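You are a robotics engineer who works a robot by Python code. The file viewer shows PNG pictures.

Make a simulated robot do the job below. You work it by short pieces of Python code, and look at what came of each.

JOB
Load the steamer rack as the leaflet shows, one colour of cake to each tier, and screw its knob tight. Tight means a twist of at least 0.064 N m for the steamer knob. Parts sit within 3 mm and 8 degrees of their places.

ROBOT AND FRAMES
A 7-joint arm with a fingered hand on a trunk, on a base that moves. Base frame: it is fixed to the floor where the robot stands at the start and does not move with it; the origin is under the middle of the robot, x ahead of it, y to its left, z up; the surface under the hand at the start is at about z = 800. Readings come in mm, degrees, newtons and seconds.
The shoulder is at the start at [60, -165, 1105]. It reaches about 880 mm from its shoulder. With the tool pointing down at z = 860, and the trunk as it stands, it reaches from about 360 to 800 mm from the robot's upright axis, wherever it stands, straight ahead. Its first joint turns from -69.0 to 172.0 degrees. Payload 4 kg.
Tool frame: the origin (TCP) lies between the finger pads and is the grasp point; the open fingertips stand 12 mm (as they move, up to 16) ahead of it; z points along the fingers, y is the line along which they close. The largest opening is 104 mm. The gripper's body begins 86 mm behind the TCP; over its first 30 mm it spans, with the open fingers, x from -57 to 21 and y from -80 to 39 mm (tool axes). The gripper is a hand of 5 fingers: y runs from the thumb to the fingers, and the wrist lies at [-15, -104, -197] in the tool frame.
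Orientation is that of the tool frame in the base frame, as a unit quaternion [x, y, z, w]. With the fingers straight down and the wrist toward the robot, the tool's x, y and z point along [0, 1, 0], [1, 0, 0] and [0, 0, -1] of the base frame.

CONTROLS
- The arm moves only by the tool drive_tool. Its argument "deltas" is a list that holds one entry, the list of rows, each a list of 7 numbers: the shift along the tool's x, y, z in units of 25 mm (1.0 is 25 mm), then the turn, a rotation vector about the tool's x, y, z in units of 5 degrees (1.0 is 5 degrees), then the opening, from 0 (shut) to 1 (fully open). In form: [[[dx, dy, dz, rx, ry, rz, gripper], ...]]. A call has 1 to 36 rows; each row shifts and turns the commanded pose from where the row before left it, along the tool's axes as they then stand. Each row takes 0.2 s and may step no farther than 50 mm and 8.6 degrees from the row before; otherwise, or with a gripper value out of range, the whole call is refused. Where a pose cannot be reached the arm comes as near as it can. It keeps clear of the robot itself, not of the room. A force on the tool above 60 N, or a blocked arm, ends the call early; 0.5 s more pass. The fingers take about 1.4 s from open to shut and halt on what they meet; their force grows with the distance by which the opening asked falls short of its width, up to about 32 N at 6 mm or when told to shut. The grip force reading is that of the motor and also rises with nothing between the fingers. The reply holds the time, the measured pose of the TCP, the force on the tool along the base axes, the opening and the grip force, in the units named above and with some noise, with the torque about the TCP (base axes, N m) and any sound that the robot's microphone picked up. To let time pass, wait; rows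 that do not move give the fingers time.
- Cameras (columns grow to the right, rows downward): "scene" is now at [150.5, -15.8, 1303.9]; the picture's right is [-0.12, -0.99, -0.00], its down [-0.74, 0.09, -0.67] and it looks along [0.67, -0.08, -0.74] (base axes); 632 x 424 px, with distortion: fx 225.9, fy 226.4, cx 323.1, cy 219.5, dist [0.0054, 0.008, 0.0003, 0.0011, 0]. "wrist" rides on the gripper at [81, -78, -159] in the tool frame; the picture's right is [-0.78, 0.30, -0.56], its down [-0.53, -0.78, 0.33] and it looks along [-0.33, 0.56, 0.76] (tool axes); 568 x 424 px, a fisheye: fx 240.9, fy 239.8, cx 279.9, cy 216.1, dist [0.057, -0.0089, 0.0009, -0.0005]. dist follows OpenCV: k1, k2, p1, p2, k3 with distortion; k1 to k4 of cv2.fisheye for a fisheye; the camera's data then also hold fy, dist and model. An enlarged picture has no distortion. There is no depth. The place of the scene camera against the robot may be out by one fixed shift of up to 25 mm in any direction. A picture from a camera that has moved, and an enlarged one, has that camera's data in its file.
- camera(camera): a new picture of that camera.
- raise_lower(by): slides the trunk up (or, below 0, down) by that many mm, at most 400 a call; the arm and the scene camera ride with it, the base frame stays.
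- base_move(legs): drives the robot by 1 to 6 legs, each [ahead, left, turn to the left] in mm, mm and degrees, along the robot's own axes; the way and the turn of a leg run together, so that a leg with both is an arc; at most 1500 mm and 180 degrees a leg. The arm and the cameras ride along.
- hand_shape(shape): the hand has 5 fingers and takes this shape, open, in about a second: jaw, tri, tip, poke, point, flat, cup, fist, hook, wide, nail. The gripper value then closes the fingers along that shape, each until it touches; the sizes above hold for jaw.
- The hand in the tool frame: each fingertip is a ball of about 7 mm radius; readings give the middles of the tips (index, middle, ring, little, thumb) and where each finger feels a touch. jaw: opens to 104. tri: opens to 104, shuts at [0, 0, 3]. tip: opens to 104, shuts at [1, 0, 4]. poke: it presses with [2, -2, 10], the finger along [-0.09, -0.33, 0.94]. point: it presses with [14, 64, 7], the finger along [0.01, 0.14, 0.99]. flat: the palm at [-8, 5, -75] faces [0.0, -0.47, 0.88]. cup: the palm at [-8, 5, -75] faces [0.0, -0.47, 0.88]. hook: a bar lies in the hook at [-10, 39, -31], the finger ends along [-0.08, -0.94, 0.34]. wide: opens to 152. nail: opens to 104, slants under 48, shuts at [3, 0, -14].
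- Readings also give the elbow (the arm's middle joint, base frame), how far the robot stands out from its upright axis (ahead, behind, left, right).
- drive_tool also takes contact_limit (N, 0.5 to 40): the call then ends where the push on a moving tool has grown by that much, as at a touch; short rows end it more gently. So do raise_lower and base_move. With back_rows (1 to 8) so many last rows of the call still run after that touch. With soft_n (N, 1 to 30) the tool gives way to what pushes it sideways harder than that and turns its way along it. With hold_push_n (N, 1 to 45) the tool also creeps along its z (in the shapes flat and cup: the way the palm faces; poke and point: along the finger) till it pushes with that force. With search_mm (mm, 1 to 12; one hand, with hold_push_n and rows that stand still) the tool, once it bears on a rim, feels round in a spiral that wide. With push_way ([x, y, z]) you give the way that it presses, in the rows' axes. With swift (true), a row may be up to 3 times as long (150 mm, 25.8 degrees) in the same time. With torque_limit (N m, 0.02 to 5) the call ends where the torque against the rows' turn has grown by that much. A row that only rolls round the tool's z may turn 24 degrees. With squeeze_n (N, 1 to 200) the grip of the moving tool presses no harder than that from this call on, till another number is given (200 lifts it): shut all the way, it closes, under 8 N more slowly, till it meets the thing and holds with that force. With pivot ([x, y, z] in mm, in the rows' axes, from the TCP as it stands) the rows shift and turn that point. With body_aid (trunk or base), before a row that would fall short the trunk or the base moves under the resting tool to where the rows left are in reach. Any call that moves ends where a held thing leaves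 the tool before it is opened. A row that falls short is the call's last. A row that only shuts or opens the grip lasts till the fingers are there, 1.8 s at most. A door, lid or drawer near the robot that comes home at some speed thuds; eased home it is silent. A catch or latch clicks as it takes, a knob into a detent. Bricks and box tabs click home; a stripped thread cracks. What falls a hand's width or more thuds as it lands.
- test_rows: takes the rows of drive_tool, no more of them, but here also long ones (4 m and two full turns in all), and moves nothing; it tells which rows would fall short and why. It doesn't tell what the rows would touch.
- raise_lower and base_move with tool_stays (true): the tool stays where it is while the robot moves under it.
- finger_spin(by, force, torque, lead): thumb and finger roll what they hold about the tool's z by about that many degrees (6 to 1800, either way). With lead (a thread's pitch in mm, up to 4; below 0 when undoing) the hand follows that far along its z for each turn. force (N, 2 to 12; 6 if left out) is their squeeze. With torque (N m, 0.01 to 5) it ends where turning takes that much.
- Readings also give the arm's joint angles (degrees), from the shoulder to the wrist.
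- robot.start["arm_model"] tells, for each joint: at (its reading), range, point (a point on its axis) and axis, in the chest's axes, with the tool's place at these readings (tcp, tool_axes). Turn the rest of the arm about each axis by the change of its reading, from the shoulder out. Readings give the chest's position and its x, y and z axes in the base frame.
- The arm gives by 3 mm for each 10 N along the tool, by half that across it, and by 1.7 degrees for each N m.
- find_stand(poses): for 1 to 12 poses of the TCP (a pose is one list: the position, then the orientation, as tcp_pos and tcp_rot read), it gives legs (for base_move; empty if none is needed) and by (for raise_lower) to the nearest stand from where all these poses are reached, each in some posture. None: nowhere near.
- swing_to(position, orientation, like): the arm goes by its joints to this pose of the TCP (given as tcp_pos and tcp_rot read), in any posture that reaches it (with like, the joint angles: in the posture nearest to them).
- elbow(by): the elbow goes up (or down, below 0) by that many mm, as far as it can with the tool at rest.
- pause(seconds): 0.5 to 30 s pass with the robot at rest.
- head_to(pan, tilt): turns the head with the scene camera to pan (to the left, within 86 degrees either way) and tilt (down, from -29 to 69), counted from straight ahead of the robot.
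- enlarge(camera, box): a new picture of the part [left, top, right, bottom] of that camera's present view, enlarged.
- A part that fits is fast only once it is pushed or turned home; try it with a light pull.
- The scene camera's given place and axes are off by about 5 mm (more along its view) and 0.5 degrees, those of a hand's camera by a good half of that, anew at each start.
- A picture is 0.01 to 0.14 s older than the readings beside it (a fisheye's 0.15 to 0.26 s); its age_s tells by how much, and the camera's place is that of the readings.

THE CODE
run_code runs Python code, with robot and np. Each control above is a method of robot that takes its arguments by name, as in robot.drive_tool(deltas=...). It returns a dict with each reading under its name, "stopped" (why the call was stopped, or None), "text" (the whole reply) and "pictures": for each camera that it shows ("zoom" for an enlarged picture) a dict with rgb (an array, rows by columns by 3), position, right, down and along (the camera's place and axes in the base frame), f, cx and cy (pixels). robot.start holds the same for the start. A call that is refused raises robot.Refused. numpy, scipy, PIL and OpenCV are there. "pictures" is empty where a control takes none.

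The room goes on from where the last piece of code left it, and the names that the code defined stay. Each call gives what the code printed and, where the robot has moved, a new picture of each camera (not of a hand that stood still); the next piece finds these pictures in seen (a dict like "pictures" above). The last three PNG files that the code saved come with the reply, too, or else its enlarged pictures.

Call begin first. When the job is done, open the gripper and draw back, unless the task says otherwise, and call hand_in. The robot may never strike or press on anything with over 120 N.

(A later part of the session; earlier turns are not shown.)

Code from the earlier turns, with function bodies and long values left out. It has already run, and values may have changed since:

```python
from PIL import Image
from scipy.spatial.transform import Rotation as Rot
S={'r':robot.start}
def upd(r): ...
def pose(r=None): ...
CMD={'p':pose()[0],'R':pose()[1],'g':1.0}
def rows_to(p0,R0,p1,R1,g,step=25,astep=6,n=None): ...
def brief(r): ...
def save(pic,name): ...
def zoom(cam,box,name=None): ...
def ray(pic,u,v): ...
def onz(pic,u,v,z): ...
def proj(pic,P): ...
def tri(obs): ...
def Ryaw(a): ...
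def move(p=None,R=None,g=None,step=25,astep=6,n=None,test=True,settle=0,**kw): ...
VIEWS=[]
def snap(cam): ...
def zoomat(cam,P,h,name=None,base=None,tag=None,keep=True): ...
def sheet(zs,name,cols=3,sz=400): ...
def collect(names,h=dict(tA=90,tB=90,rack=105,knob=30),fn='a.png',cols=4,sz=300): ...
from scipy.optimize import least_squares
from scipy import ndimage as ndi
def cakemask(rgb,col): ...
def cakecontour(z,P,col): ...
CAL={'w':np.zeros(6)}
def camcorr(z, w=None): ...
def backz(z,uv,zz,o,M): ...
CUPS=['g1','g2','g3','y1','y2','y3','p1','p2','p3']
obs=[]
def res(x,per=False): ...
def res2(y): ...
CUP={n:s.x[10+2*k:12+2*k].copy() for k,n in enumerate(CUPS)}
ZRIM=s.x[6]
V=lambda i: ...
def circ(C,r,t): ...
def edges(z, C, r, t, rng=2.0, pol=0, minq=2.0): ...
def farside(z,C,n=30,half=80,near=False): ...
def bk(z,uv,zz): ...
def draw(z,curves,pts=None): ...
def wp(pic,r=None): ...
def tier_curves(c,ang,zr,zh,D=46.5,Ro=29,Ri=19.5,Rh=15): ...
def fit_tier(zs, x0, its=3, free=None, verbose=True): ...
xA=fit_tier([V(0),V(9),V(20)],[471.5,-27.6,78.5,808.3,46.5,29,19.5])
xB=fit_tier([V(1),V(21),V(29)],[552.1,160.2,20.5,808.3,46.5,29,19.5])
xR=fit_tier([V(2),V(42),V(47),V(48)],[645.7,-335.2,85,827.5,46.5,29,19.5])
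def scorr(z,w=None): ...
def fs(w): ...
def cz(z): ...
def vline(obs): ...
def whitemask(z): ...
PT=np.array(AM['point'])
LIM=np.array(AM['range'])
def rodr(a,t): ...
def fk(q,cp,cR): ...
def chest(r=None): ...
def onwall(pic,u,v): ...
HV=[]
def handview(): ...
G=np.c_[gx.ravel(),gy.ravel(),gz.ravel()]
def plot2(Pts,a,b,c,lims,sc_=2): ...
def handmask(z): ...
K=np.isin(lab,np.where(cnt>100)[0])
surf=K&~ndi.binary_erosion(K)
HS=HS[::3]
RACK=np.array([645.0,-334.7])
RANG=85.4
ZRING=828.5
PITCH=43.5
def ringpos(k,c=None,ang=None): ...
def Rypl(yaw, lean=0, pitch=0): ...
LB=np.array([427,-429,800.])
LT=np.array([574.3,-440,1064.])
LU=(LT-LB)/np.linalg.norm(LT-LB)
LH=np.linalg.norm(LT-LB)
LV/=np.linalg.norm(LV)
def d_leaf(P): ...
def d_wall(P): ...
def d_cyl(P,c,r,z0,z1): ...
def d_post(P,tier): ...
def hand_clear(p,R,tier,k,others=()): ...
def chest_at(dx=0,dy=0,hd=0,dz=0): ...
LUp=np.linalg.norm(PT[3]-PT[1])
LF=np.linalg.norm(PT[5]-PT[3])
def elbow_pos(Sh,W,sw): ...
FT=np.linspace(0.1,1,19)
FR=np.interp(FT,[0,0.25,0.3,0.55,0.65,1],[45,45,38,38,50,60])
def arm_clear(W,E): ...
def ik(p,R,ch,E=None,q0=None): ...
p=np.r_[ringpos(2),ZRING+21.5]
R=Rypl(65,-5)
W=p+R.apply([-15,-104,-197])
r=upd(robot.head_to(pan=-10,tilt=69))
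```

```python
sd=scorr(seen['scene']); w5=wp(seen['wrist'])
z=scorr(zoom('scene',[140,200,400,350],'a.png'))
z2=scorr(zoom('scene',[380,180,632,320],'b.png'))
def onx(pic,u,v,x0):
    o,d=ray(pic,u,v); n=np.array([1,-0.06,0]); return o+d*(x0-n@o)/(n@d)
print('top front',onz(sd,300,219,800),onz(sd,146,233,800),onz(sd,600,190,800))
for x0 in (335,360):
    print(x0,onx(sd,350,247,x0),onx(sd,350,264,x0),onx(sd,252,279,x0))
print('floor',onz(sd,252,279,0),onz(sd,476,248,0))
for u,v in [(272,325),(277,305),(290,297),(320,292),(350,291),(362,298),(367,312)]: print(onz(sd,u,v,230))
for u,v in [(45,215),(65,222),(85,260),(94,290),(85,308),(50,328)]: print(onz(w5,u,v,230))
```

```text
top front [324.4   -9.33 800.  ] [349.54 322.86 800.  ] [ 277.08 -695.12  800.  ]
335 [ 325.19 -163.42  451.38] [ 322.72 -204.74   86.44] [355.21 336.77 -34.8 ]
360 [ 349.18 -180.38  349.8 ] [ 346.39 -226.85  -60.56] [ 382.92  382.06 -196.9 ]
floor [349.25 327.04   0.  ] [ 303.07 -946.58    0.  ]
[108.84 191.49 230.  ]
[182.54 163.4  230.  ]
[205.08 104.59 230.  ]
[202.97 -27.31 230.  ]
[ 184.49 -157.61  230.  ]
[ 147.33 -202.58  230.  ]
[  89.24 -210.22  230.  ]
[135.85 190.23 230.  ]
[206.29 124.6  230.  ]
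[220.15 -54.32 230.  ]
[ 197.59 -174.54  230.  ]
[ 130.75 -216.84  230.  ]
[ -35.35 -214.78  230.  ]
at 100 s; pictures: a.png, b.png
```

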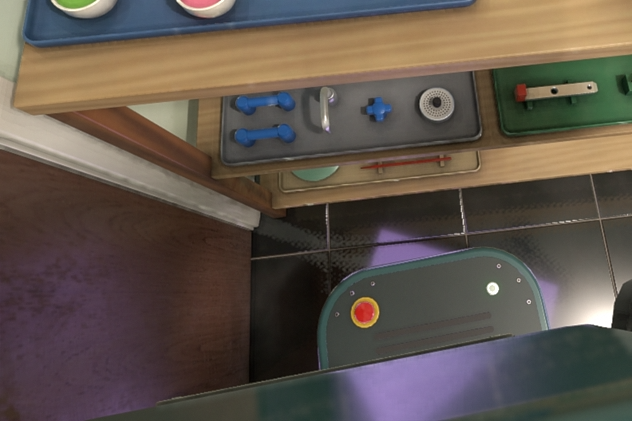

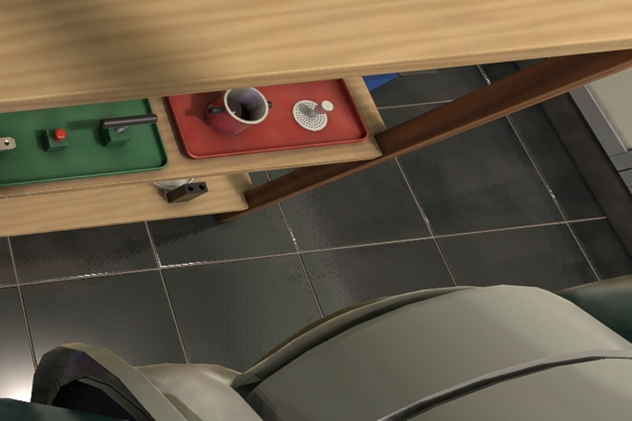

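```python
def base_xmax(dy,hd,margin=35):
    a=np.radians(hd+3.5); sup=120*abs(np.cos(a))+112*abs(np.sin(a))+100
    return 327+0.06*dy-max(sup+margin,262)
res_=[]
for yaw,lean,pitch in [(65,-5,0),(72,-4,0),(72,-4,5),(75,-5,5),(70,-6,5)]:
    p=np.r_[ringpos(2),ZRING+21.5]; R=Rypl(yaw,lean,pitch); W=p+R.apply([-15,-104,-197])
    print(yaw,lean,pitch,W,hand_clear(p,R,0,2))
    for hd in (0,15,30,45,60,90):
        best=[]
        for dy in range(-300,61,30):
            dx=base_xmax(dy,hd)
            for dz in range(0,301,50):
                ch=chest_at(dx,dy,hd,dz); Sh=ch[0]+ch[1]@PT[1]
                if np.linalg.norm(W-Sh)>640: continue
                E=elbow_pos(Sh,W,20); best.append((round(arm_clear(W,E)),round(dx),dy,dz,round(np.linalg.norm(W-Sh))))
        best.sort(reverse=True); print('   hd',hd,best[:2], max([b for b in best if b[2]>=-90],default=None))
```

```text
65 -5 0 [ 668.02 -468.65 1044.94] {'post': 21.8, 'wall': 13.1, 'leaf': 16.2, 'wwall': 32.7, 'wleaf': 40.3}
   hd 0 [(8, 49, -270, 200, 618), (8, 47, -300, 200, 619)] (-2, 60, -90, 150, 625)
   hd 15 [(13, 26, -270, 200, 603), (13, 25, -300, 200, 603)] (1, 37, -90, 150, 617)
   hd 30 [(18, 12, -300, 200, 587), (17, 14, -270, 200, 588)] (3, 25, -90, 200, 631)
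   hd 45 [(22, 11, -300, 250, 596), (22, 11, -300, 200, 571)] (5, 23, -90, 200, 630)
   hd 60 [(24, 20, -300, 250, 584), (24, 20, -300, 200, 559)] (5, 33, -90, 200, 634)
   hd 90 [(21, 47, -300, 250, 596), (21, 47, -300, 200, 571)] (-3, 60, -90, 50, 630)
72 -4 0 [ 678.03 -468.6  1045.47] {'post': 19.1, 'wall': 14.9, 'leaf': 16.8, 'wwall': 22.7, 'wleaf': 50.0}
   hd 0 [(13, 47, -300, 150, 608), (12, 51, -240, 150, 608)] (3, 60, -90, 150, 634)
   hd 15 [(18, 25, -300, 200, 612), (18, 25, -300, 150, 592)] (6, 37, -90, 150, 626)
   hd 30 [(23, 12, -300, 200, 595), (22, 14, -270, 200, 597)] (9, 25, -90, 150, 620)
   hd 45 [(28, 11, -300, 200, 580), (27, 11, -300, 250, 604)] (10, 23, -90, 200, 637)
   hd 60 [(31, 20, -300, 250, 592), (31, 20, -300, 200, 568)] (11, 33, -90, 150, 622)
   hd 90 [(27, 47, -300, 250, 603), (27, 47, -300, 200, 579)] (4, 60, -90, 50, 637)
72 -4 5 [ 684.01 -452.07 1053.77] {'post': 19.2, 'wall': 13.2, 'leaf': 23.7, 'wwall': 17.7, 'wleaf': 53.7}
   hd 0 [(20, 49, -270, 150, 610), (20, 47, -300, 150, 611)] (11, 60, -90, 150, 631)
   hd 15 [(25, 26, -270, 200, 613), (25, 25, -300, 200, 613)] (15, 37, -90, 150, 622)
   hd 30 [(31, 12, -300, 200, 596), (30, 14, -270, 200, 597)] (18, 25, -90, 200, 634)
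   hd 45 [(36, 11, -300, 250, 602), (36, 11, -300, 200, 579)] (21, 23, -90, 200, 631)
   hd 60 [(39, 20, -300, 250, 589), (39, 20, -300, 200, 565)] (23, 33, -90, 200, 633)
   hd 90 [(37, 47, -300, 250, 598), (37, 47, -300, 200, 574)] (19, 60, -90, 100, 639)
75 -5 5 [ 692.21 -452.81 1053.23] {'post': 19.6, 'wall': 12.4, 'leaf': 25.4, 'wwall': 9.4, 'wleaf': 62.0}
   hd 0 [(23, 51, -240, 150, 618), (23, 49, -270, 150, 618)] (15, 60, -90, 150, 639)
   hd 15 [(29, 25, -300, 200, 621), (29, 25, -300, 150, 603)] (19, 37, -90, 150, 630)
   hd 30 [(35, 12, -300, 200, 603), (34, 14, -270, 200, 604)] (22, 25, -90, 150, 623)
   hd 45 [(40, 11, -300, 200, 586), (39, 11, -300, 250, 610)] (25, 23, -90, 200, 638)
   hd 60 [(43, 20, -300, 250, 597), (43, 20, -300, 200, 573)] (26, 33, -90, 150, 622)
   hd 90 [(41, 47, -300, 250, 605), (41, 47, -300, 200, 581)] (23, 60, -90, 50, 635)
70 -6 5 [ 687.49 -454.49 1052.62] {'post': 22.6, 'wall': 10.4, 'leaf': 26.1, 'wwall': 14.0, 'wleaf': 57.5}
   hd 0 [(21, 49, -270, 150, 614), (21, 47, -300, 150, 615)] (12, 60, -90, 150, 635)
   hd 15 [(26, 26, -270, 200, 617), (26, 25, -300, 200, 617)] (16, 37, -90, 150, 626)
   hd 30 [(32, 12, -300, 200, 600), (31, 14, -270, 200, 601)] (19, 25, -90, 200, 638)
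   hd 45 [(37, 11, -300, 250, 606), (37, 11, -300, 200, 583)] (21, 23, -90, 200, 635)
   hd 60 [(41, 20, -300, 250, 593), (40, 20, -300, 200, 569)] (23, 33, -90, 200, 638)
   hd 90 [(38, 47, -300, 250, 602), (38, 47, -300, 200, 578)] (18, 60, -90, 50, 633)
at 100 s; pictures: none, as the robot has not moved
```

```python
def go(p=None,R=None,g=None,step=25,astep=6,n=None,test=True,settle=0,**kw):
    # relative move from the measured pose to the target
    p0,R0=pose(); CMD['p'],CMD['R']=p0,R0
    return move(p,R,g,step,astep,n,test,settle,**kw)
def servo(p,R,tol=0.5,atol=0.3,its=4,**kw):
    p=np.array(p,float)
    for i in range(its):
        r=go(p,R,**kw)
        if r['stopped']: return r
        r=upd(robot.pause(seconds=0.5))
        p0,R0=pose(); e=np.linalg.norm(p0-p); a=np.degrees((R0.inv()*R).magnitude())
        if e<tol and a<atol: break
    r['err']=(p0-p,a)
    return r
def grip(g,rows=1,**kw):
    CMD['g']=g
    return upd(robot.drive_tool(deltas=[[[0,0,0,0,0,0,float(g)]]*rows],**kw))
upd(robot.head_to(pan=-12,tilt=45))
r=go([450,-150,1050],Ryaw(20)); print(brief(r))
r=grip(0.05,2); print(r['fingertips'])
r=servo([471.8,-27.8,900],Ryaw(20)); print(brief(r),r['err'],r['joint angles'])
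r=servo([471.8,-27.8,870],Ryaw(20)); print(brief(r),r['err'],r['joint angles'])
r=go([471.8,-27.8,852],Ryaw(20),step=1.0,contact_limit=2); print(r['text'])
r=upd(robot.pause(seconds=1)); print(r['text'])
```

```text
t 103.0 pos [ 447.8 -151.2 1046.7] F [-0.3  0.   0.7] T [ 0.    0.02 -0.02] w 62.8 gf 0.1 stop None
[[7.6, 8.4, 2.7], [-8.8, 8.1, 3.3], [-25.6, -6.3, -56.2], [-37.6, -8.4, -63.0], [-0.1, -6.3, 2.4]]
t 112.1 pos [473.9 -28.2 899.2] F [ 0.  -0.7 -0.6] T [-0.01  0.02  0.03] w 5.8 gf 0.0 stop None (array([ 2.1, -0.4, -0.8]), np.float64(0.23868782178748416)) [115.9, 39.2, -120.4, 127.1, 58.7, -55.2, 80.8]
t 116.4 pos [470.3 -26.9 870.3] F [ 0.5 -0.5  0.1] T [-0.01 -0.02 -0.02] w 5.8 gf 0.0 stop None (array([-1.5,  0.9,  0.3]), np.float64(0.3309224928310247)) [112.1, 38.3, -122.0, 126.8, 52.9, -54.8, 84.1]
STOPPED stopped in row 13: the force on the tool changed by as much as was asked; the commanded pose now lies on the row's line, as far along as the tool got
t: 119.5
tcp_pos: [472.6, -28.2, 859.4]
tcp_rot: [0.575, 0.818, -0.001, -0.002]
ft_force: [0.0, 0.0, 1.6]
torque: [-0.03, -0.02, 0.0]
grip_width: 5.8
grasp_force: 0.0
shape: tri
fingertips: [[8.9, 9.7, 4.0], [-8.9, 10.1, 3.5], [-24.4, -6.8, -55.2], [-36.6, -8.5, -62.1], [-0.6, -11.2, 2.4]]
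touch: [-, [-12.2, 8.8, 11.9], -, -, [3.4, -13.3, 11.8]]
joint angles: [110.2, 38.1, -122.3, 126.4, 50.6, -54.8, 84.8]
elbow: [323.0, -360.8, 1190.1]
joints allow a turn about the tool's z of: [110.0, -30.0]
trunk travel left (down, up): [-600.0, 310.0]
robot x, y, heading: [-1.5, -3.3, -0.0]
stands out: [526.0, 240.0, 240.0, 440.0]
chest position: [2.7, -2.8, 1106.2]
chest axes: [[1.0, 0.0, -0.0024], [0.0, 1.0, 0.0021], [0.0024, -0.0021, 1.0]]
head pan, tilt: [-12.0, 45.0]
stopped in row 13: the force on the tool changed by as much as was asked; the commanded pose now lies on the row's line, as far along as the tool got
t: 120.5
tcp_pos: [472.1, -28.6, 859.9]
tcp_rot: [0.575, 0.818, -0.001, -0.002]
ft_force: [0.1, -0.2, 3.4]
mean force: [0.18, 0.22, 1.54]
torque: [0.02, 0.0, 0.02]
grip_width: 2.9
grasp_force: 0.1
shape: tri
fingertips: [[8.9, 9.7, 4.0], [-9.4, 9.3, 3.9], [-24.4, -6.8, -55.2], [-36.6, -8.5, -62.1], [0.3, -10.2, 4.2]]
touch: [-, -, -, -, [2.9, -13.9, 13.2]]
joint angles: [110.2, 38.2, -122.3, 126.5, 50.8, -54.8, 84.8]
elbow: [324.5, -360.3, 1191.9]
trunk travel left (down, up): [-600.0, 310.0]
robot x, y, heading: [-1.5, -3.3, -0.0]
stands out: [525.0, 240.0, 240.0, 441.0]
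chest position: [2.4, -2.9, 1106.2]
chest axes: [[1.0, -0.0001, -0.0022], [0.0001, 1.0, 0.0023], [0.0022, -0.0023, 1.0]]
head pan, tilt: [-12.0, 45.0]
at 120 s; pictures: scene, wrist
```

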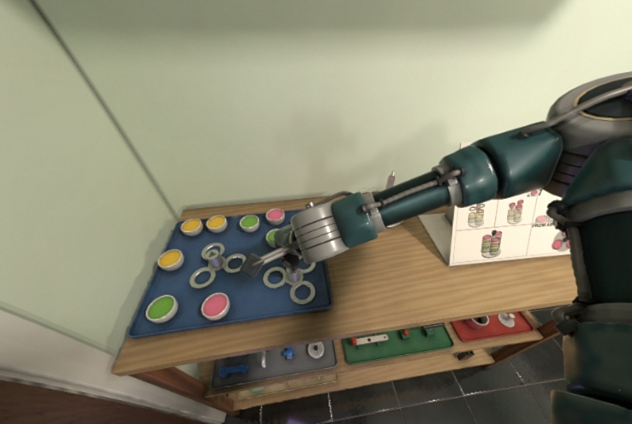

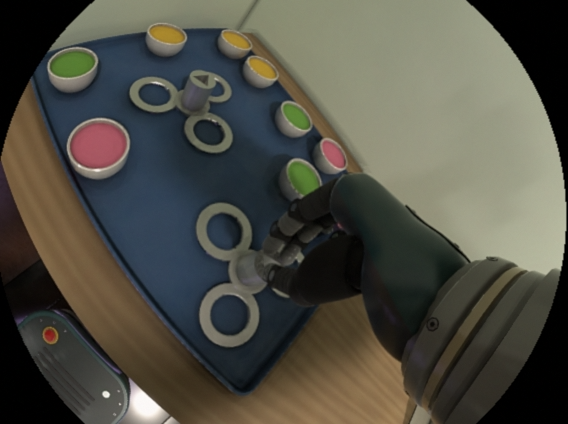

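```python
r=go([472,-28,900],Ryaw(20),step=8); print(brief(r))
r=go([520,-130,920],Ryaw(20)); print(brief(r))
def rel(d,rv=(0,0,0),n=1,settle=0,**kw):
    R=pose()[1]; row=[float(x) for x in np.r_[R.inv().apply(d)/25/n,R.inv().apply(rv)/5/n,CMD['g']]]
    return upd(robot.drive_tool(deltas=[[row]*n+[[0,0,0,0,0,0,float(CMD['g'])]]*settle],**kw))
for d in [(0,0,0),(0,0,0),(1,0,0),(1,0,0),(1,0,0),(-1,0,0),(-1,0,0),(0,1,0),(0,1,0),(0,-1,0),(0,-1,0),(0,0,-1),(0,0,-1),(0,0,1),(0,0,0)]:
    r=rel(d); a=np.array(r['tcp_pos']); r=upd(robot.pause(seconds=0.8)); print(d,a,np.array(r['tcp_pos']),r['elbow'],r['chest position'],r['t'])
```

```text
t 122.2 pos [472.2 -27.3 899.3] F [0.3 0.2 1. ] T [0.03 0.03 0.  ] w 3.9 gf 0.1 stop None
t 123.8 pos [ 517.3 -131.7  918.8] F [-0.3 -0.7  0.1] T [-0.02  0.01 -0.01] w 3.9 gf 0.1 stop None
(0, 0, 0) [ 517.2 -131.8  918.7] [ 517.2 -131.7  918.9] [250.2, -436.0, 1195.9] [3.5, -2.9, 1105.1] 124.8
(0, 0, 0) [ 517.2 -131.7  918.9] [ 517.2 -131.7  918.8] [250.2, -436.0, 1195.9] [3.5, -2.9, 1105.1] 125.9
(1, 0, 0) [ 519.5 -131.3  919.2] [ 519.5 -131.3  919.3] [249.8, -437.1, 1197.1] [3.5, -2.9, 1105.1] 127.2
(1, 0, 0) [ 521.6 -130.8  918.8] [ 522.  -132.5  920.3] [251.5, -433.8, 1194.8] [3.5, -2.9, 1105.1] 128.7
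(1, 0, 0) [ 523.6 -130.2  920.2] [ 523.3 -130.3  920.1] [251.5, -432.0, 1192.3] [3.5, -2.9, 1105.1] 130.1
(-1, 0, 0) [ 520.8 -131.7  919.2] [ 521.1 -131.7  919.4] [248.6, -433.9, 1194.7] [3.5, -2.9, 1105.1] 131.5
(-1, 0, 0) [ 521.1 -131.7  919.5] [ 521.1 -131.7  919.5] [248.6, -433.9, 1194.7] [3.5, -2.9, 1105.1] 132.6
(0, 1, 0) [ 521.1 -129.4  919.2] [ 521.1 -129.6  919. ] [250.0, -430.1, 1196.1] [3.5, -2.9, 1105.1] 134.0
(0, 1, 0) [ 520.3 -128.7  921. ] [ 520.3 -128.8  921. ] [250.0, -430.1, 1196.1] [3.5, -2.8, 1105.1] 135.3
(0, -1, 0) [ 521.8 -128.9  918.8] [ 521.7 -128.7  918.9] [248.1, -435.4, 1194.2] [3.5, -2.9, 1105.1] 136.6
(0, -1, 0) [ 521.8 -129.8  919.9] [ 521.9 -129.9  919.9] [248.1, -435.4, 1194.2] [3.5, -2.9, 1105.1] 137.8
(0, 0, -1) [ 521.8 -129.9  919.9] [ 521.8 -129.9  919.9] [248.1, -435.4, 1194.2] [3.5, -2.9, 1105.1] 138.9
(0, 0, -1) [ 522.  -132.3  917.9] [ 522.2 -132.   918.1] [248.4, -436.7, 1195.2] [3.5, -2.9, 1105.1] 140.3
(0, 0, 1) [ 521.4 -131.7  918.4] [ 521.4 -131.7  918.5] [249.1, -433.5, 1194.2] [3.5, -2.9, 1105.1] 141.6
(0, 0, 0) [ 521.4 -131.7  918.5] [ 521.4 -131.7  918.5] [249.1, -433.5, 1194.2] [3.5, -2.9, 1105.1] 142.6
at 143 s; pictures: scene, wrist
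```

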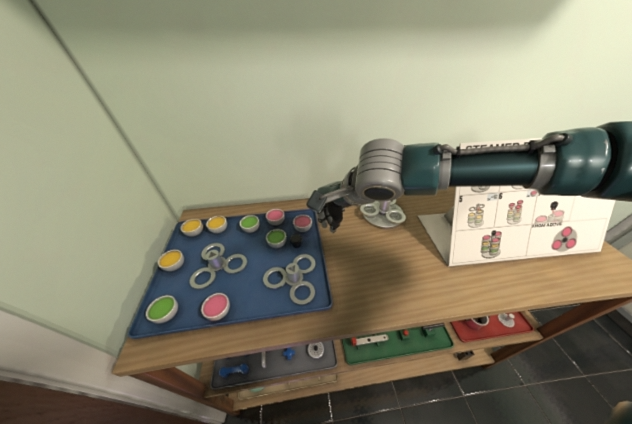

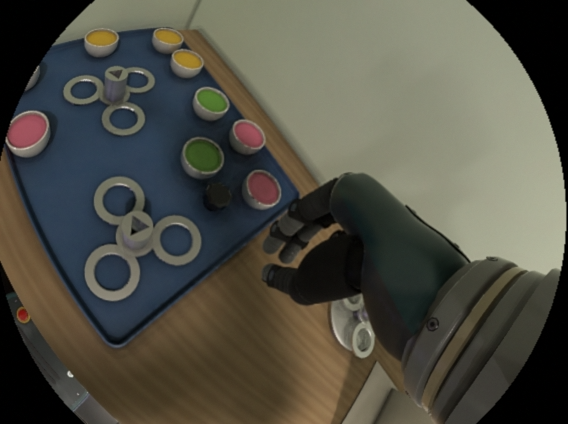

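```python
def servo(p,R,tol=0.8,atol=0.5,its=6,gain=0.6,zw=1.0,**kw):
    p=np.array(p,float)
    if np.linalg.norm(pose()[0]-p)>3 or np.degrees((pose()[1].inv()*R).magnitude())>1.5:
        r=go(p,R,**kw)
        if r['stopped']: r['err']=None; return r
    kw={k:v for k,v in kw.items() if k in('contact_limit',)}
    for i in range(its+1):
        r=upd(robot.pause(seconds=0.5))
        p0,R0=pose(); e=p-p0; rv=np.degrees((R*R0.inv()).as_rotvec())
        if (np.linalg.norm(e*[1,1,zw])<tol and np.linalg.norm(rv)<atol) or i==its: break
        r=rel(e*gain,rv*gain,**kw)
        if r['stopped']: break
    CMD['p'],CMD['R']=p,R
    r['err']=(-e,round(float(np.linalg.norm(rv)),2),i)
    return r
KNOB=np.array([574.4,-48.2]); TIERS={'A':xA[:3].copy(),'B':xB[:3].copy()}
ONTRAY=dict(CUP)
def tray_clear(p,R,skip):
    P=p+R.apply(HS); d={}
    for n,c in ONTRAY.items():
        if n!=skip: d[n]=d_cyl(P,c,26.7,800,834.3).min()
    if skip!='knob': d['knob']=d_cyl(P,KNOB,17,800,834.3).min()
    for n,c in TIERS.items():
        if n!=skip: d[n]=d_cyl(P,c[:2],15,800,848).min()
    d['wall']=d_wall(P).min(); W=(p+R.apply([-15,-104,-197]))[None]; d['wwall']=d_wall(W)[0]-55
    k=min(d,key=d.get); return round(d[k]),k
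for lean,pitch in [(-5,0),(-4,5),(22,0)]:
    print('lean',lean,'pitch',pitch)
    for n in CUPS:
        print(n,' '.join('%d:%d%s'%(yaw,*tray_clear(np.r_[CUP[n],ZRIM-3.5],Rypl(yaw,lean,pitch),n)) for yaw in range(-60,121,15)))
```

```text
lean -5 pitch 0
g1 -60:-37wall -45:-32wall -30:-23wall -15:-8wall 0:12wall 15:37wall 30:45y1 45:41wall 60:35wall 75:28wall 90:25wall 105:25wall 120:29wall
g2 -60:-3p2 -45:3p2 -30:14p2 -15:23p2 0:24p2 15:29p2 30:30g3 45:22y3 60:15y3 75:9y3 90:6p2 105:4p2 120:-16wwall
g3 -60:5p3 -45:5p3 -30:10p3 -15:6p2 0:3p2 15:2p2 30:8p2 45:1knob 60:-5knob 75:-6knob 90:-2knob 105:7knob 120:16knob
y1 -60:-59wall -45:-55wall -30:-45wall -15:-30wall 0:-10wall 15:15wall 30:28wall 45:19wall 60:13wall 75:6wall 90:3wall 105:3wall 120:7wall
y2 -60:-36wall -45:-32wall -30:-22wall -15:-7wall 0:13wall 15:28y3 30:25y3 45:14y3 60:4y3 75:-1y3 90:-3y3 105:-5wwall 120:-26wwall
y3 -60:7y2 -45:16y2 -30:26y2 -15:34g2 0:38y2 15:28y2 30:17y2 45:7y2 60:-3y2 75:-6y2 90:-6y2 105:-7wwall 120:-28wwall
p1 -60:49g1 -45:59g1 -30:66B -15:58B 0:52B 15:47B 30:48g1 45:37g1 60:30g1 75:24g1 90:22g1 105:26g1 120:33g1
p2 -60:8g2 -45:16g2 -30:22g3 -15:17g3 0:14g3 15:16g3 30:23p3 45:18p3 60:12g2 75:3g2 90:-1g2 105:-14wwall 120:-35wwall
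p3 -60:17g3 -45:9knob -30:5knob -15:5knob 0:11knob 15:21knob 30:14p2 45:8p2 60:4p2 75:2p2 90:8p2 105:9g3 120:4wwall
lean -4 pitch 5
g1 -60:-25wall -45:-24wall -30:-18wall -15:-7wall 0:9wall 15:30wall 30:43y1 45:38wall 60:32wall 75:25wall 90:23wall 105:23wall 120:27wall
g2 -60:-5p2 -45:0p2 -30:13p2 -15:21p2 0:23p2 15:30p2 30:31y3 45:20y3 60:13y3 75:8y3 90:5y3 105:5p2 120:-4wwall
g3 -60:2p3 -45:3p3 -30:9p3 -15:5p2 0:-1p2 15:0p2 30:7p2 45:2knob 60:-4knob 75:-4knob 90:0knob 105:8knob 120:17knob
y1 -60:-47wall -45:-46wall -30:-40wall -15:-29wall 0:-13wall 15:8wall 30:25wall 45:16wall 60:10wall 75:3wall 90:1wall 105:0wall 120:5wall
y2 -60:-25wall -45:-24wall -30:-18wall -15:-7wall 0:9wall 15:29y3 30:25y3 45:15y3 60:5y3 75:-1y3 90:-3y3 105:1y3 120:-14wwall
y3 -60:7y2 -45:17y2 -30:26y2 -15:34g2 0:38y2 15:27y2 30:16y2 45:5y2 60:-3y2 75:-8y2 90:-9y2 105:-9y2 120:-16wwall
p1 -60:50g1 -45:60g1 -30:62B -15:53B 0:47B 15:43B 30:45B 45:35g1 60:28g1 75:23g1 90:20g1 105:24g1 120:33g1
p2 -60:9g2 -45:16g2 -30:22g3 -15:18g3 0:16g3 15:19g3 30:24p3 45:19p3 60:10g2 75:0g2 90:-4g2 105:-6wwall 120:-23wwall
p3 -60:18knob -45:10knob -30:6knob -15:6knob 0:13knob 15:21knob 30:12p2 45:6p2 60:0p2 75:1p2 90:6p2 105:7g3 120:2g3
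lean 22 pitch 0
g1 -60:-81wwall -45:-86wall -30:-88wall -15:-80wall 0:-61wall 15:-32wall 30:6wall 45:30wall 60:27wall 75:25wall 90:27wall 105:31wall 120:38wall
g2 -60:-1p2 -45:7p2 -30:17p2 -15:28p2 0:40p2 15:36y3 30:25y3 45:17y3 60:12y3 75:9y3 90:6p2 105:4p2 120:5p2
g3 -60:6p3 -45:9p3 -30:7p2 -15:4p2 0:3p2 15:6p2 30:12knob 45:1knob 60:-5knob 75:-5knob 90:-2knob 105:4knob 120:12knob
y1 -60:-103wwall -45:-109wall -30:-110wall -15:-102wall 0:-83wall 15:-54wall 30:-16wall 45:8wall 60:5wall 75:3wall 90:4wall 105:8wall 120:16wall
y2 -60:-80wwall -45:-86wall -30:-88wall -15:-80wall 0:-61wall 15:-31wall 30:6wall 45:14y3 60:4y3 75:-2y3 90:-3y3 105:-2y3 120:5y3
y3 -60:-12wwall -45:-18wall -30:-20wall -15:-12wall 0:7wall 15:23y2 30:11y2 45:2y2 60:-4y2 75:-8y2 90:-7y2 105:-7y2 120:-1y2
p1 -60:30wwall -45:24wall -30:22wall -15:30wall 0:48B 15:50g1 30:38g1 45:31g1 60:26g1 75:24g1 90:24g1 105:30g1 120:40g1
p2 -60:5g2 -45:10g2 -30:18g2 -15:18g3 0:13g3 15:12g3 30:17g3 45:15g2 60:5g2 75:-1g2 90:-3g2 105:-2g2 120:-1g2
p3 -60:16g3 -45:10knob -30:5knob -15:4knob 0:7knob 15:15knob 30:9p2 45:5p2 60:4p2 75:6p2 90:10g3 105:7g3 120:4knob
at 143 s; pictures: none, as the robot has not moved
```

```python
GP=np.array([0,0.3,3.5])
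def tcp_for(P,R,gp=GP): return np.array(P,float)-R.apply(gp)
def fit_cup(zs,c0,zr,col,free_z=False,verbose=True):
    ob=[]
    for z in zs:
        z=cz(z); c=cakecontour(z,np.r_[c0,zr],col)
        if c is not None: ob.append((z,c))
    def f(x):
        zz=x[2] if free_z else zr; o=[]
        for z,c in ob:
            a=np.linalg.norm(bk(z,c,zz)[:,:2]-x[:2],axis=1)-24.29
            b=np.linalg.norm(bk(z,c,zz-4.09)[:,:2]-x[:2],axis=1)-24.21
            o.append(np.maximum(a,b))
        return np.concatenate(o+[[(x[2]-zr)*0.01]])
    s=least_squares(f,np.r_[c0,zr],loss='soft_l1',f_scale=0.5); s=least_squares(f,s.x,loss='cauchy',f_scale=0.3)
    if verbose: print('cup',s.x,'med',np.median(np.abs(s.fun)).round(2))
    return s.x
Rp=Rypl(30,-5)
r=go([480,-50,930],Ryaw(25),g=0.65); print(brief(r))
r=go([450,200,930],Rp); print(brief(r),r['joint angles'],r['elbow'])
r=servo(tcp_for(np.r_[CUP['g1'],875],Rp),Rp); print(brief(r),r['err'],r['joint angles'],r['fingertips'])
z=zoomat('wrist',np.r_[CUP['g1'],830],45,'a.png',keep=False); fit_cup([z],CUP['g1'],ZRIM,'g'); print(CUP['g1'])
```

```text
t 143.8 pos [481.  -47.3 931.4] F [0.2 0.  0.2] T [ 0.01  0.   -0.01] w 67.7 gf 0.2 stop None
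t 146.5 pos [448.8 198.9 926.8] F [0.6 0.9 0.7] T [-0.02 -0.01 -0.01] w 68.3 gf 0.0 stop None [110.7, 6.7, -106.1, 107.7, 67.9, -56.8, 84.3] [380.0, -184.4, 1217.9]
t 151.9 pos [443.8 252.3 878.5] F [1.  0.5 0.4] T [-0.02  0.03  0.  ] w 68.3 gf 0.0 stop None (array([0.07, 0.15, 0.01]), 0.25, 3) [100.3, -1.8, -104.7, 99.6, 59.7, -60.5, 86.0] [[8.7, 41.1, 3.7], [-9.0, 40.9, 3.6], [-24.4, -6.8, -55.2], [-36.6, -8.5, -62.1], [-0.1, -40.8, 2.8]]
cup [443.56 251.26 834.33] med 0.08
[443.84 252.56]
at 152 s; pictures: scene, wrist, a.png
```

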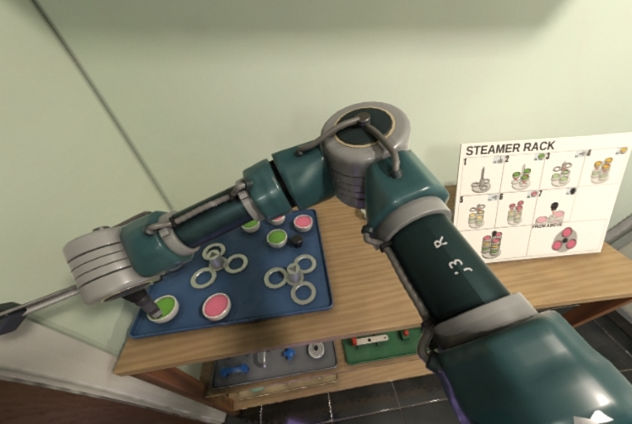

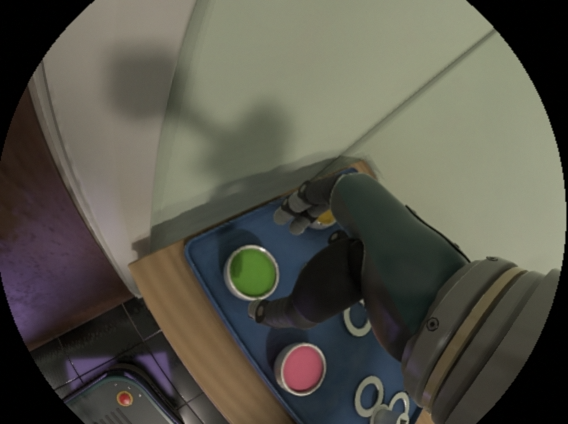

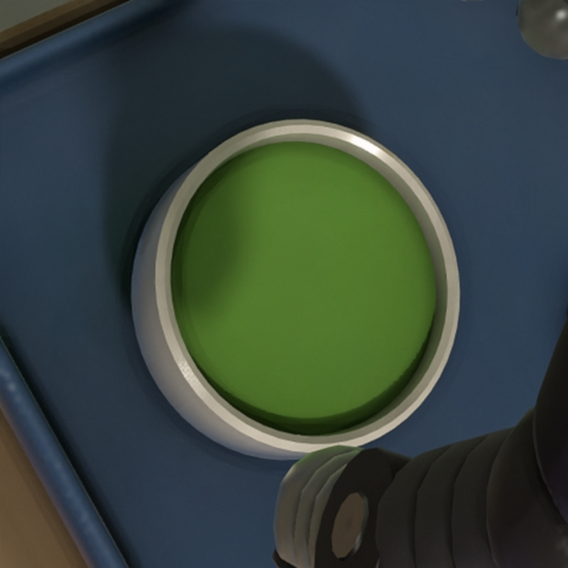

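```python
c=np.array([443.6,251.6])
r=go(tcp_for(np.r_[c,846],Rp),Rp,step=10); print(brief(r))
r=servo(tcp_for(np.r_[c,ZRIM-7],Rp),Rp,step=4,contact_limit=3); print(brief(r),r['err'])
if not r['stopped']:
    z=zoomat('wrist',np.r_[c,830],50,'a.png',keep=False); fit_cup([z],c,ZRIM,'g')
    r=grip(0,3,squeeze_n=6); print(r['text'])
    r=upd(robot.pause(seconds=0.5)); print(brief(r))
    z=zoomat('wrist',np.r_[c,830],50,'b.png',keep=False); fit_cup([z],c,ZRIM,'g')
```

```text
t 152.9 pos [444.3 251.3 851.7] F [ 0.  -0.4  0.5] T [0.   0.   0.05] w 68.3 gf 0.2 stop None
t 158.2 pos [443.1 251.6 830.6] F [ 0.8 -0.2 -0.3] T [-0.03  0.03  0.  ] w 68.3 gf 0.1 stop None (array([-0.39,  0.41, -0.21]), 0.19, 3)
cup [442.37 251.25 834.33] med 0.07
t: 160.0
tcp_pos: [443.1, 251.6, 830.4]
tcp_rot: [0.501, 0.865, 0.021, -0.038]
ft_force: [0.4, 0.3, 0.0]
mean force: [-0.09, 0.2, 0.02]
torque: [0.01, -0.01, 0.06]
grip_width: 47.5
grasp_force: 6.1
shape: tri
fingertips: [[9.2, 29.0, 4.0], [-8.1, 30.5, 4.1], [-24.6, -6.9, -61.2], [-35.9, -8.2, -65.7], [-0.2, -33.1, 3.1]]
touch: [[7.6, 23.9, 4.2], [-6.8, 24.7, 3.3], -, -, [-0.3, -28.0, 2.0]]
joint angles: [90.4, -1.6, -105.0, 98.0, 50.5, -62.1, 85.8]
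elbow: [400.5, -135.8, 1110.4]
joints allow a turn about the tool's z of: [80.0, -40.0]
trunk travel left (down, up): [-608.0, 302.0]
robot x, y, heading: [-1.5, -3.3, -0.0]
stands out: [509.0, 240.0, 293.0, 240.0]
chest position: [3.8, 0.3, 1111.9]
chest axes: [[1.0, 0.0, -0.0028], [0.0, 1.0, 0.0003], [0.0028, -0.0003, 1.0]]
head pan, tilt: [-12.0, 45.0]
t 160.5 pos [443.1 251.6 830.4] F [-0.2  0.1  0.1] T [ 0.   -0.01 -0.02] w 47.5 gf 6.2 stop None
cup [441.57 250.43 834.33] med 0.13
at 161 s; pictures: scene, wrist, a.png, b.png
```

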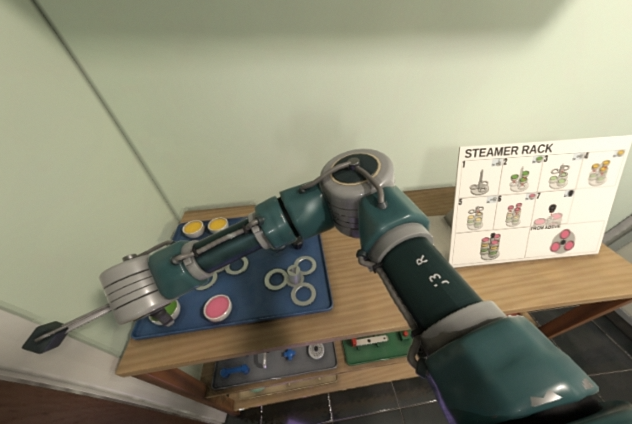

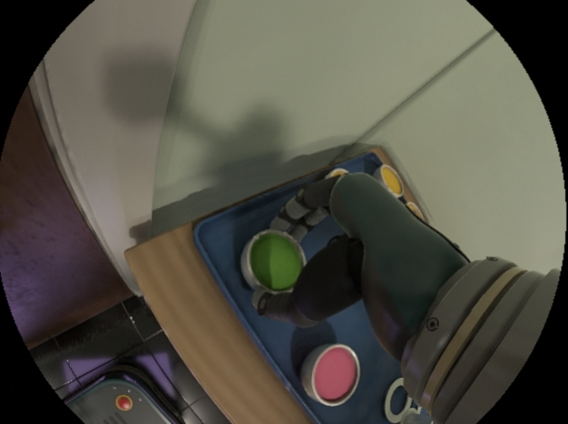

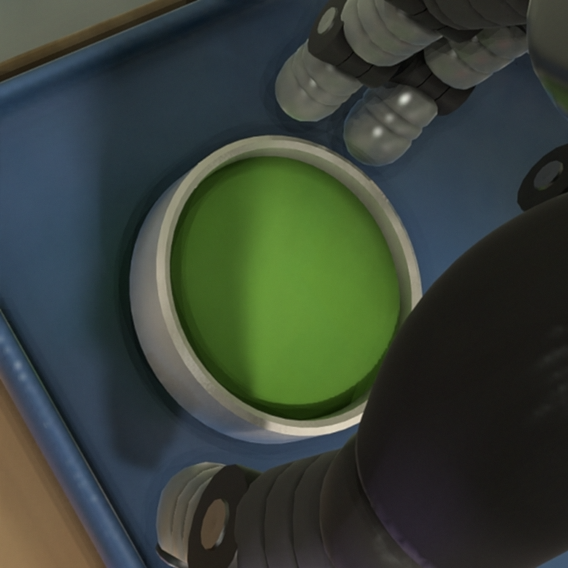

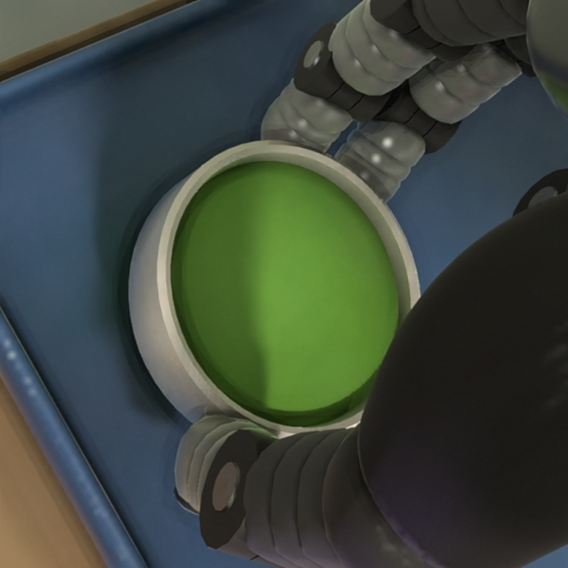

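```python
def fit_cup5(zs,C0,col,n0=(0,0),verbose=True,prior=0.02):
    # rim centre and tilt (deg toward +x,+y) from the cake's outline
    ob=[]
    for z in zs:
        z=cz(z); c=cakecontour(z,np.array(C0,float),col)
        if c is not None:
            M=np.array([z['right'],z['down'],z['along']]); d=np.c_[(c[:,0]-z['cx'])/z['f'],(c[:,1]-z['cy'])/z['f'],np.ones(len(c))]@M
            ob.append((np.array(z['position']),d))
    if not ob: print('no cake seen'); return None
    def f(x):
        n=np.array([np.tan(np.radians(x[3])),np.tan(np.radians(x[4])),1]); n/=np.linalg.norm(n); o=[]
        for p,d in ob:
            rr=[]
            for C,r_ in ((x[:3],24.29),(x[:3]-4.09*n,24.21)):
                Q=p+d*(((C-p)@n)/(d@n))[:,None]; rr.append(np.linalg.norm(Q-C,axis=1)-r_)
            o.append(np.maximum(*rr))
        return np.concatenate(o+[(x[:3]-C0)*prior,(x[3:]-n0)*0.005])
    s=least_squares(f,np.r_[C0,n0],loss='soft_l1',f_scale=0.3); s=least_squares(f,s.x,loss='cauchy',f_scale=0.15)
    if verbose: print('cup5',s.x,'med',np.median(np.abs(s.fun)).round(2))
    return s.x
fit_cup5([z],np.r_[c,ZRIM],'g')
del ONTRAY['g1']
r=go(pose()[0]+[0,0,30],Rp,step=6); print(brief(r))
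r=go(pose()[0]+[10,-30,60],Rp,step=15); print(brief(r))
r=upd(robot.pause(seconds=1)); print(r['text'])
p,R=pose(); z=zoomat('wrist',p,50,'a.png',keep=False); x=fit_cup5([z],p+[0,0,4],'g'); print(R.inv().apply(x[:3]-p))
```

```text
cup5 [441.2  250.5  835.05   1.08  -0.11] med 0.05
t 161.9 pos [441.4 250.3 861. ] F [ 0.2 -0.9 -1.6] T [ 0.01  0.04 -0.03] w 47.2 gf 5.6 stop None
t 163.4 pos [453.  217.6 920.5] F [ 1.   0.2 -0.5] T [ 0.    0.01 -0.01] w 47.2 gf 6.1 stop None
t: 164.4
tcp_pos: [453.0, 217.8, 920.6]
tcp_rot: [0.495, 0.868, 0.024, -0.04]
ft_force: [0.3, -0.4, -0.7]
mean force: [0.1, 0.11, -0.54]
torque: [0.01, 0.01, 0.03]
grip_width: 47.2
grasp_force: 5.5
shape: tri
fingertips: [[9.1, 30.0, 3.3], [-8.1, 30.5, 4.1], [-25.4, -4.6, -65.4], [-37.0, -6.0, -71.1], [-0.2, -33.1, 3.1]]
touch: [[6.8, 25.2, 3.8], [-7.3, 24.9, 3.7], -, -, [0.4, -27.9, 2.5]]
joint angles: [97.8, 5.9, -96.9, 104.1, 60.7, -65.7, 78.7]
elbow: [394.2, -176.5, 1158.5]
trunk travel left (down, up): [-608.0, 302.0]
robot x, y, heading: [-1.5, -3.3, -0.0]
stands out: [519.0, 240.0, 260.0, 240.0]
chest position: [3.9, -0.0, 1111.9]
chest axes: [[1.0, 0.0, -0.0028], [0.0, 1.0, 0.0006], [0.0028, -0.0006, 1.0]]
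head pan, tilt: [-12.0, 45.0]
cup5 [452.36 219.24 924.91   1.24  -0.85] med 0.06
[ 1.96  0.19 -4.14]
at 164 s; pictures: scene, wrist, a.png
```

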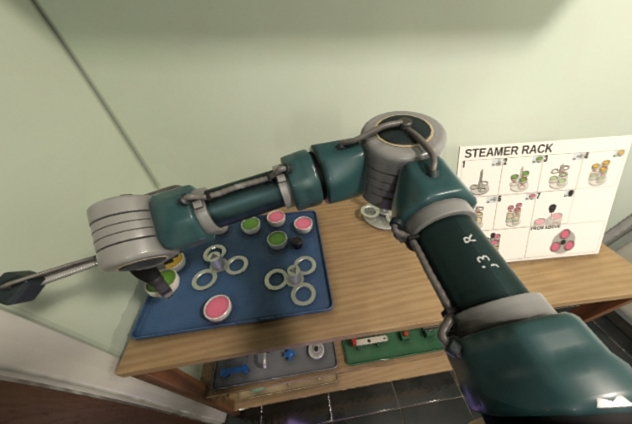

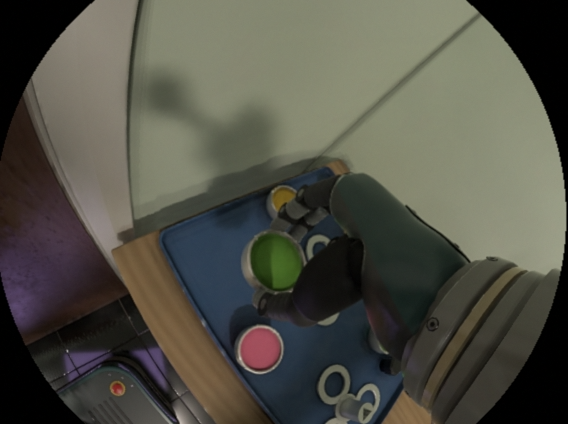

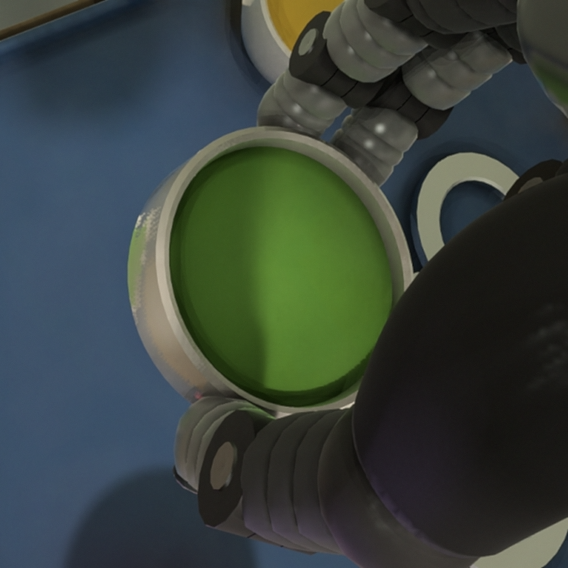

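```python
seenp=set()
for zz in VIEWS+[z]:
    p,R=zz['tcp']; k=tuple(p)
    if k in seenp or zz['cam']!='wrist': continue
    seenp.add(k); print(p,R.inv().apply(zz['position']-p),R.inv().apply(zz['along'])*100,R.inv().apply(zz['right'])*100)
b=Image.open('b.png'); print(z['f'],z['cx'],z['cy'])
```

```text
[450.3 -97.6 997.6] [  82.11  -78.2  -159.7 ] [-33.5   55.69  76.  ] [-77.53  29.56 -55.83]
[528.5 -88.5 969.2] [  80.81  -76.53 -159.62] [-33.5   55.48  76.17] [-77.56  29.66 -55.72]
[580.9  62.2 955.1] [  81.41  -78.93 -159.72] [-33.45  55.66  76.06] [-77.6   29.53 -55.74]
[578.8  81.1 978.1] [  81.71  -77.54 -159.8 ] [-33.38  55.44  76.23] [-77.61  29.74 -55.62]
[ 478.7 -178.5 1027.1] [  81.29  -78.6  -159.3 ] [-33.32  55.64  76.12] [-77.74  29.48 -55.57]
[ 569.3 -397.8 1064.6] [  81.44  -77.67 -159.87] [-33.37  55.6   76.13] [-77.63  29.6  -55.66]
[ 624.1 -348.6 1056.7] [  82.21  -78.42 -158.43] [-33.75  55.44  76.07] [-77.46  29.58 -55.92]
[453.  217.8 920.6] [  82.36  -77.63 -159.48] [-33.39  55.65  76.08] [-77.67  29.49 -55.67]
1040.6 297.9 69.1
at 164 s; pictures: none, as the robot has not moved
```

```python
Ms=[];Ps=[];seenp=set()
for zz in VIEWS+HV[:0]+[z]:
    p,R=zz['tcp']; k=tuple(p)
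    if k in seenp or zz['cam']!='wrist': continue
    seenp.add(k); Ps.append(R.inv().apply(zz['position']-p)); Ms.append(R.inv()*Rot.from_matrix(np.array([zz['right'],zz['down'],zz['along']]).T))
MP=np.mean(Ps,0); MR=Rot.concatenate(Ms).mean(); print(MP)
def res_mix(x,al):
    w=x[:6].copy(); w[2]=0; zr,d,ri,rc=x[6:10]; out=[]
    for i,n,c in obs:
        zz=VIEWS[i]; p,R=zz['tcp']
        z2=dict(zz); Rc=Rot.from_matrix(np.array([zz['right'],zz['down'],zz['along']]).T); Rt=R*MR
        Rm=(Rc*Rot.from_rotvec((Rc.inv()*Rt).as_rotvec()*al)).as_matrix()
        z2['position']=(1-al)*np.array(zz['position'])+al*(p+R.apply(MP)); z2['right'],z2['down'],z2['along']=Rm.T
        o,M=camcorr(z2,w); k=CUPS.index(n); C=x[10+2*k:12+2*k]
        a=np.linalg.norm(backz(zz,c,zr,o,M)[:,:2]-C,axis=1)-ri
        b=np.linalg.norm(backz(zz,c,zr-d,o,M)[:,:2]-C,axis=1)-rc
        out.append(np.maximum(a,b))
    return np.concatenate(out+[x[:3]/3*0.5,w[3:]/0.3*0.5])
x0=np.r_[CAL['w'],ZRIM,4.09,24.29,24.21,np.array([CUP[n] for n in CUPS]).ravel()]
for al in (0,0.5,1):
    s=least_squares(res_mix,x0,loss='soft_l1',f_scale=0.5,args=(al,)); print(al,s.cost,np.median(np.abs(s.fun)),s.x[:10])
```

```text
[  81.67  -77.94 -159.49]
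0 260.9439854263549 0.27330069041340366 [ -0.15   0.74   0.     0.05   0.15  -0.23 834.49   4.05  24.25  24.17]
0.5 204.60656805747612 0.20031221097433338 [ -0.06   0.37   0.    -0.02   0.15  -0.2  834.24   3.98  24.31  24.15]
1 196.09043858321562 0.19296744612436179 [  0.12   0.12  -0.    -0.08   0.12  -0.17 833.97   3.9   24.35  24.13]
at 164 s; pictures: none, as the robot has not moved
```

```python
CAL['w']=s.x[:6].copy(); CAL['w'][2]=0; ZRIM=834.1
CUP={n:s.x[10+2*k:12+2*k].copy() for k,n in enumerate(CUPS)}; print(CUP)
for n in ONTRAY: ONTRAY[n]=CUP[n]
def cz(z):
    if z.get('corr'): return z
    if z['cam']=='scene': return scorr(z)
    z=dict(z); p,R=z['tcp']; z['position']=p+R.apply(MP); z['right'],z['down'],z['along']=(R*MR).as_matrix().T
    o,M=camcorr(z); z['position']=o; z['right'],z['down'],z['along']=M; z['corr']=True
    return z
xR=fit_tier([V(2),V(42),V(47),V(48)],xR)
for i in (2,42,47,48): fit_tier([V(i)],xR,free=[0,1,2])
xA=fit_tier([V(0),V(9),V(20)],xA); xB=fit_tier([V(1),V(21),V(29)],xB)
p,R=pose(); x=fit_cup5([z],p+[0,0,4],'g'); print(R.inv().apply(x[:3]-p))
def inhand(col,name=None):
    upd(robot.pause(seconds=0.5)); p,R=pose(); z=zoomat('wrist',p,50,name,keep=False)
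    x=fit_cup5([z],p+[0,0,4],col); n=np.array([np.tan(np.radians(x[3])),np.tan(np.radians(x[4])),1]); n/=np.linalg.norm(n)
    H=(R.inv().apply(x[:3]-p),R.inv().apply(n)); print('in hand',H[0],H[1]); return H
r=go([500,-100,960],Rypl(-10,-5)); print(brief(r),r['joint angles'],r['elbow'])
Rq=Rypl(-58,-5); c=ringpos(1)
r=go([c[0]-35,c[1]+20,960],Rq); print(brief(r),r['joint angles'],r['elbow'])
H=inhand('g','a.png')
z=zoomat('wrist',[645,-335,840],100,'b.png',keep=False)
```

```text
{'g1': array([444.32, 253.2 ]), 'g2': array([665.41,  76.42]), 'g3': array([592.05,   3.48]), 'y1': array([574.81, 267.54]), 'y2': array([685.5 , 238.49]), 'y3': array([683.46, 170.08]), 'p1': array([425.64, 143.61]), 'p2': array([679.89,   0.79]), 'p3': array([635.72, -76.03])}
[ 646.91 -336.34   85.39  825.92   46.3    29.28   19.61] n 495 med 0.28
[ 646.97 -336.2    85.33  825.92   46.3    29.28   19.61] n 128 med 0.18
[ 646.66 -338.     85.53  825.92   46.3    29.28   19.61] n 137 med 0.21
[ 646.98 -336.76   85.37  825.92   46.3    29.28   19.61] n 137 med 0.18
[ 646.79 -336.01   85.44  825.92   46.3    29.28   19.61] n 154 med 0.28
[471.84 -27.71  78.49 807.71  46.    29.36  19.14] n 483 med 0.24
[553.12 161.12  19.41 808.76  46.03  29.06  19.44] n 468 med 0.19
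cup5 [451.89 217.99 925.05   1.13  -0.84] med 0.06
[ 1.14 -0.85 -4.37]
t 167.8 pos [ 498.2 -100.3  963.3] F [ 0.  -0.3  0. ] T [ 0.02  0.01 -0.01] w 47.2 gf 6.0 stop None [107.0, 50.0, -98.3, 126.1, 64.2, -81.3, 90.3] [285.0, -413.1, 1168.7]
t 170.3 pos [ 567.4 -331.4  956.8] F [0.3 0.5 0. ] T [-0.02 -0.02 -0.02] w 46.5 gf 6.3 stop None [106.6, 61.9, -102.5, 104.5, 60.8, -92.2, 100.8] [231.0, -457.6, 1152.0]
cup5 [ 567.68 -330.28  960.86    0.64   -0.05] med 0.06
in hand [ 1.2  -0.67 -3.87] [ 0.09  0.   -1.  ]
at 171 s; pictures: scene, wrist, a.png, b.png
```

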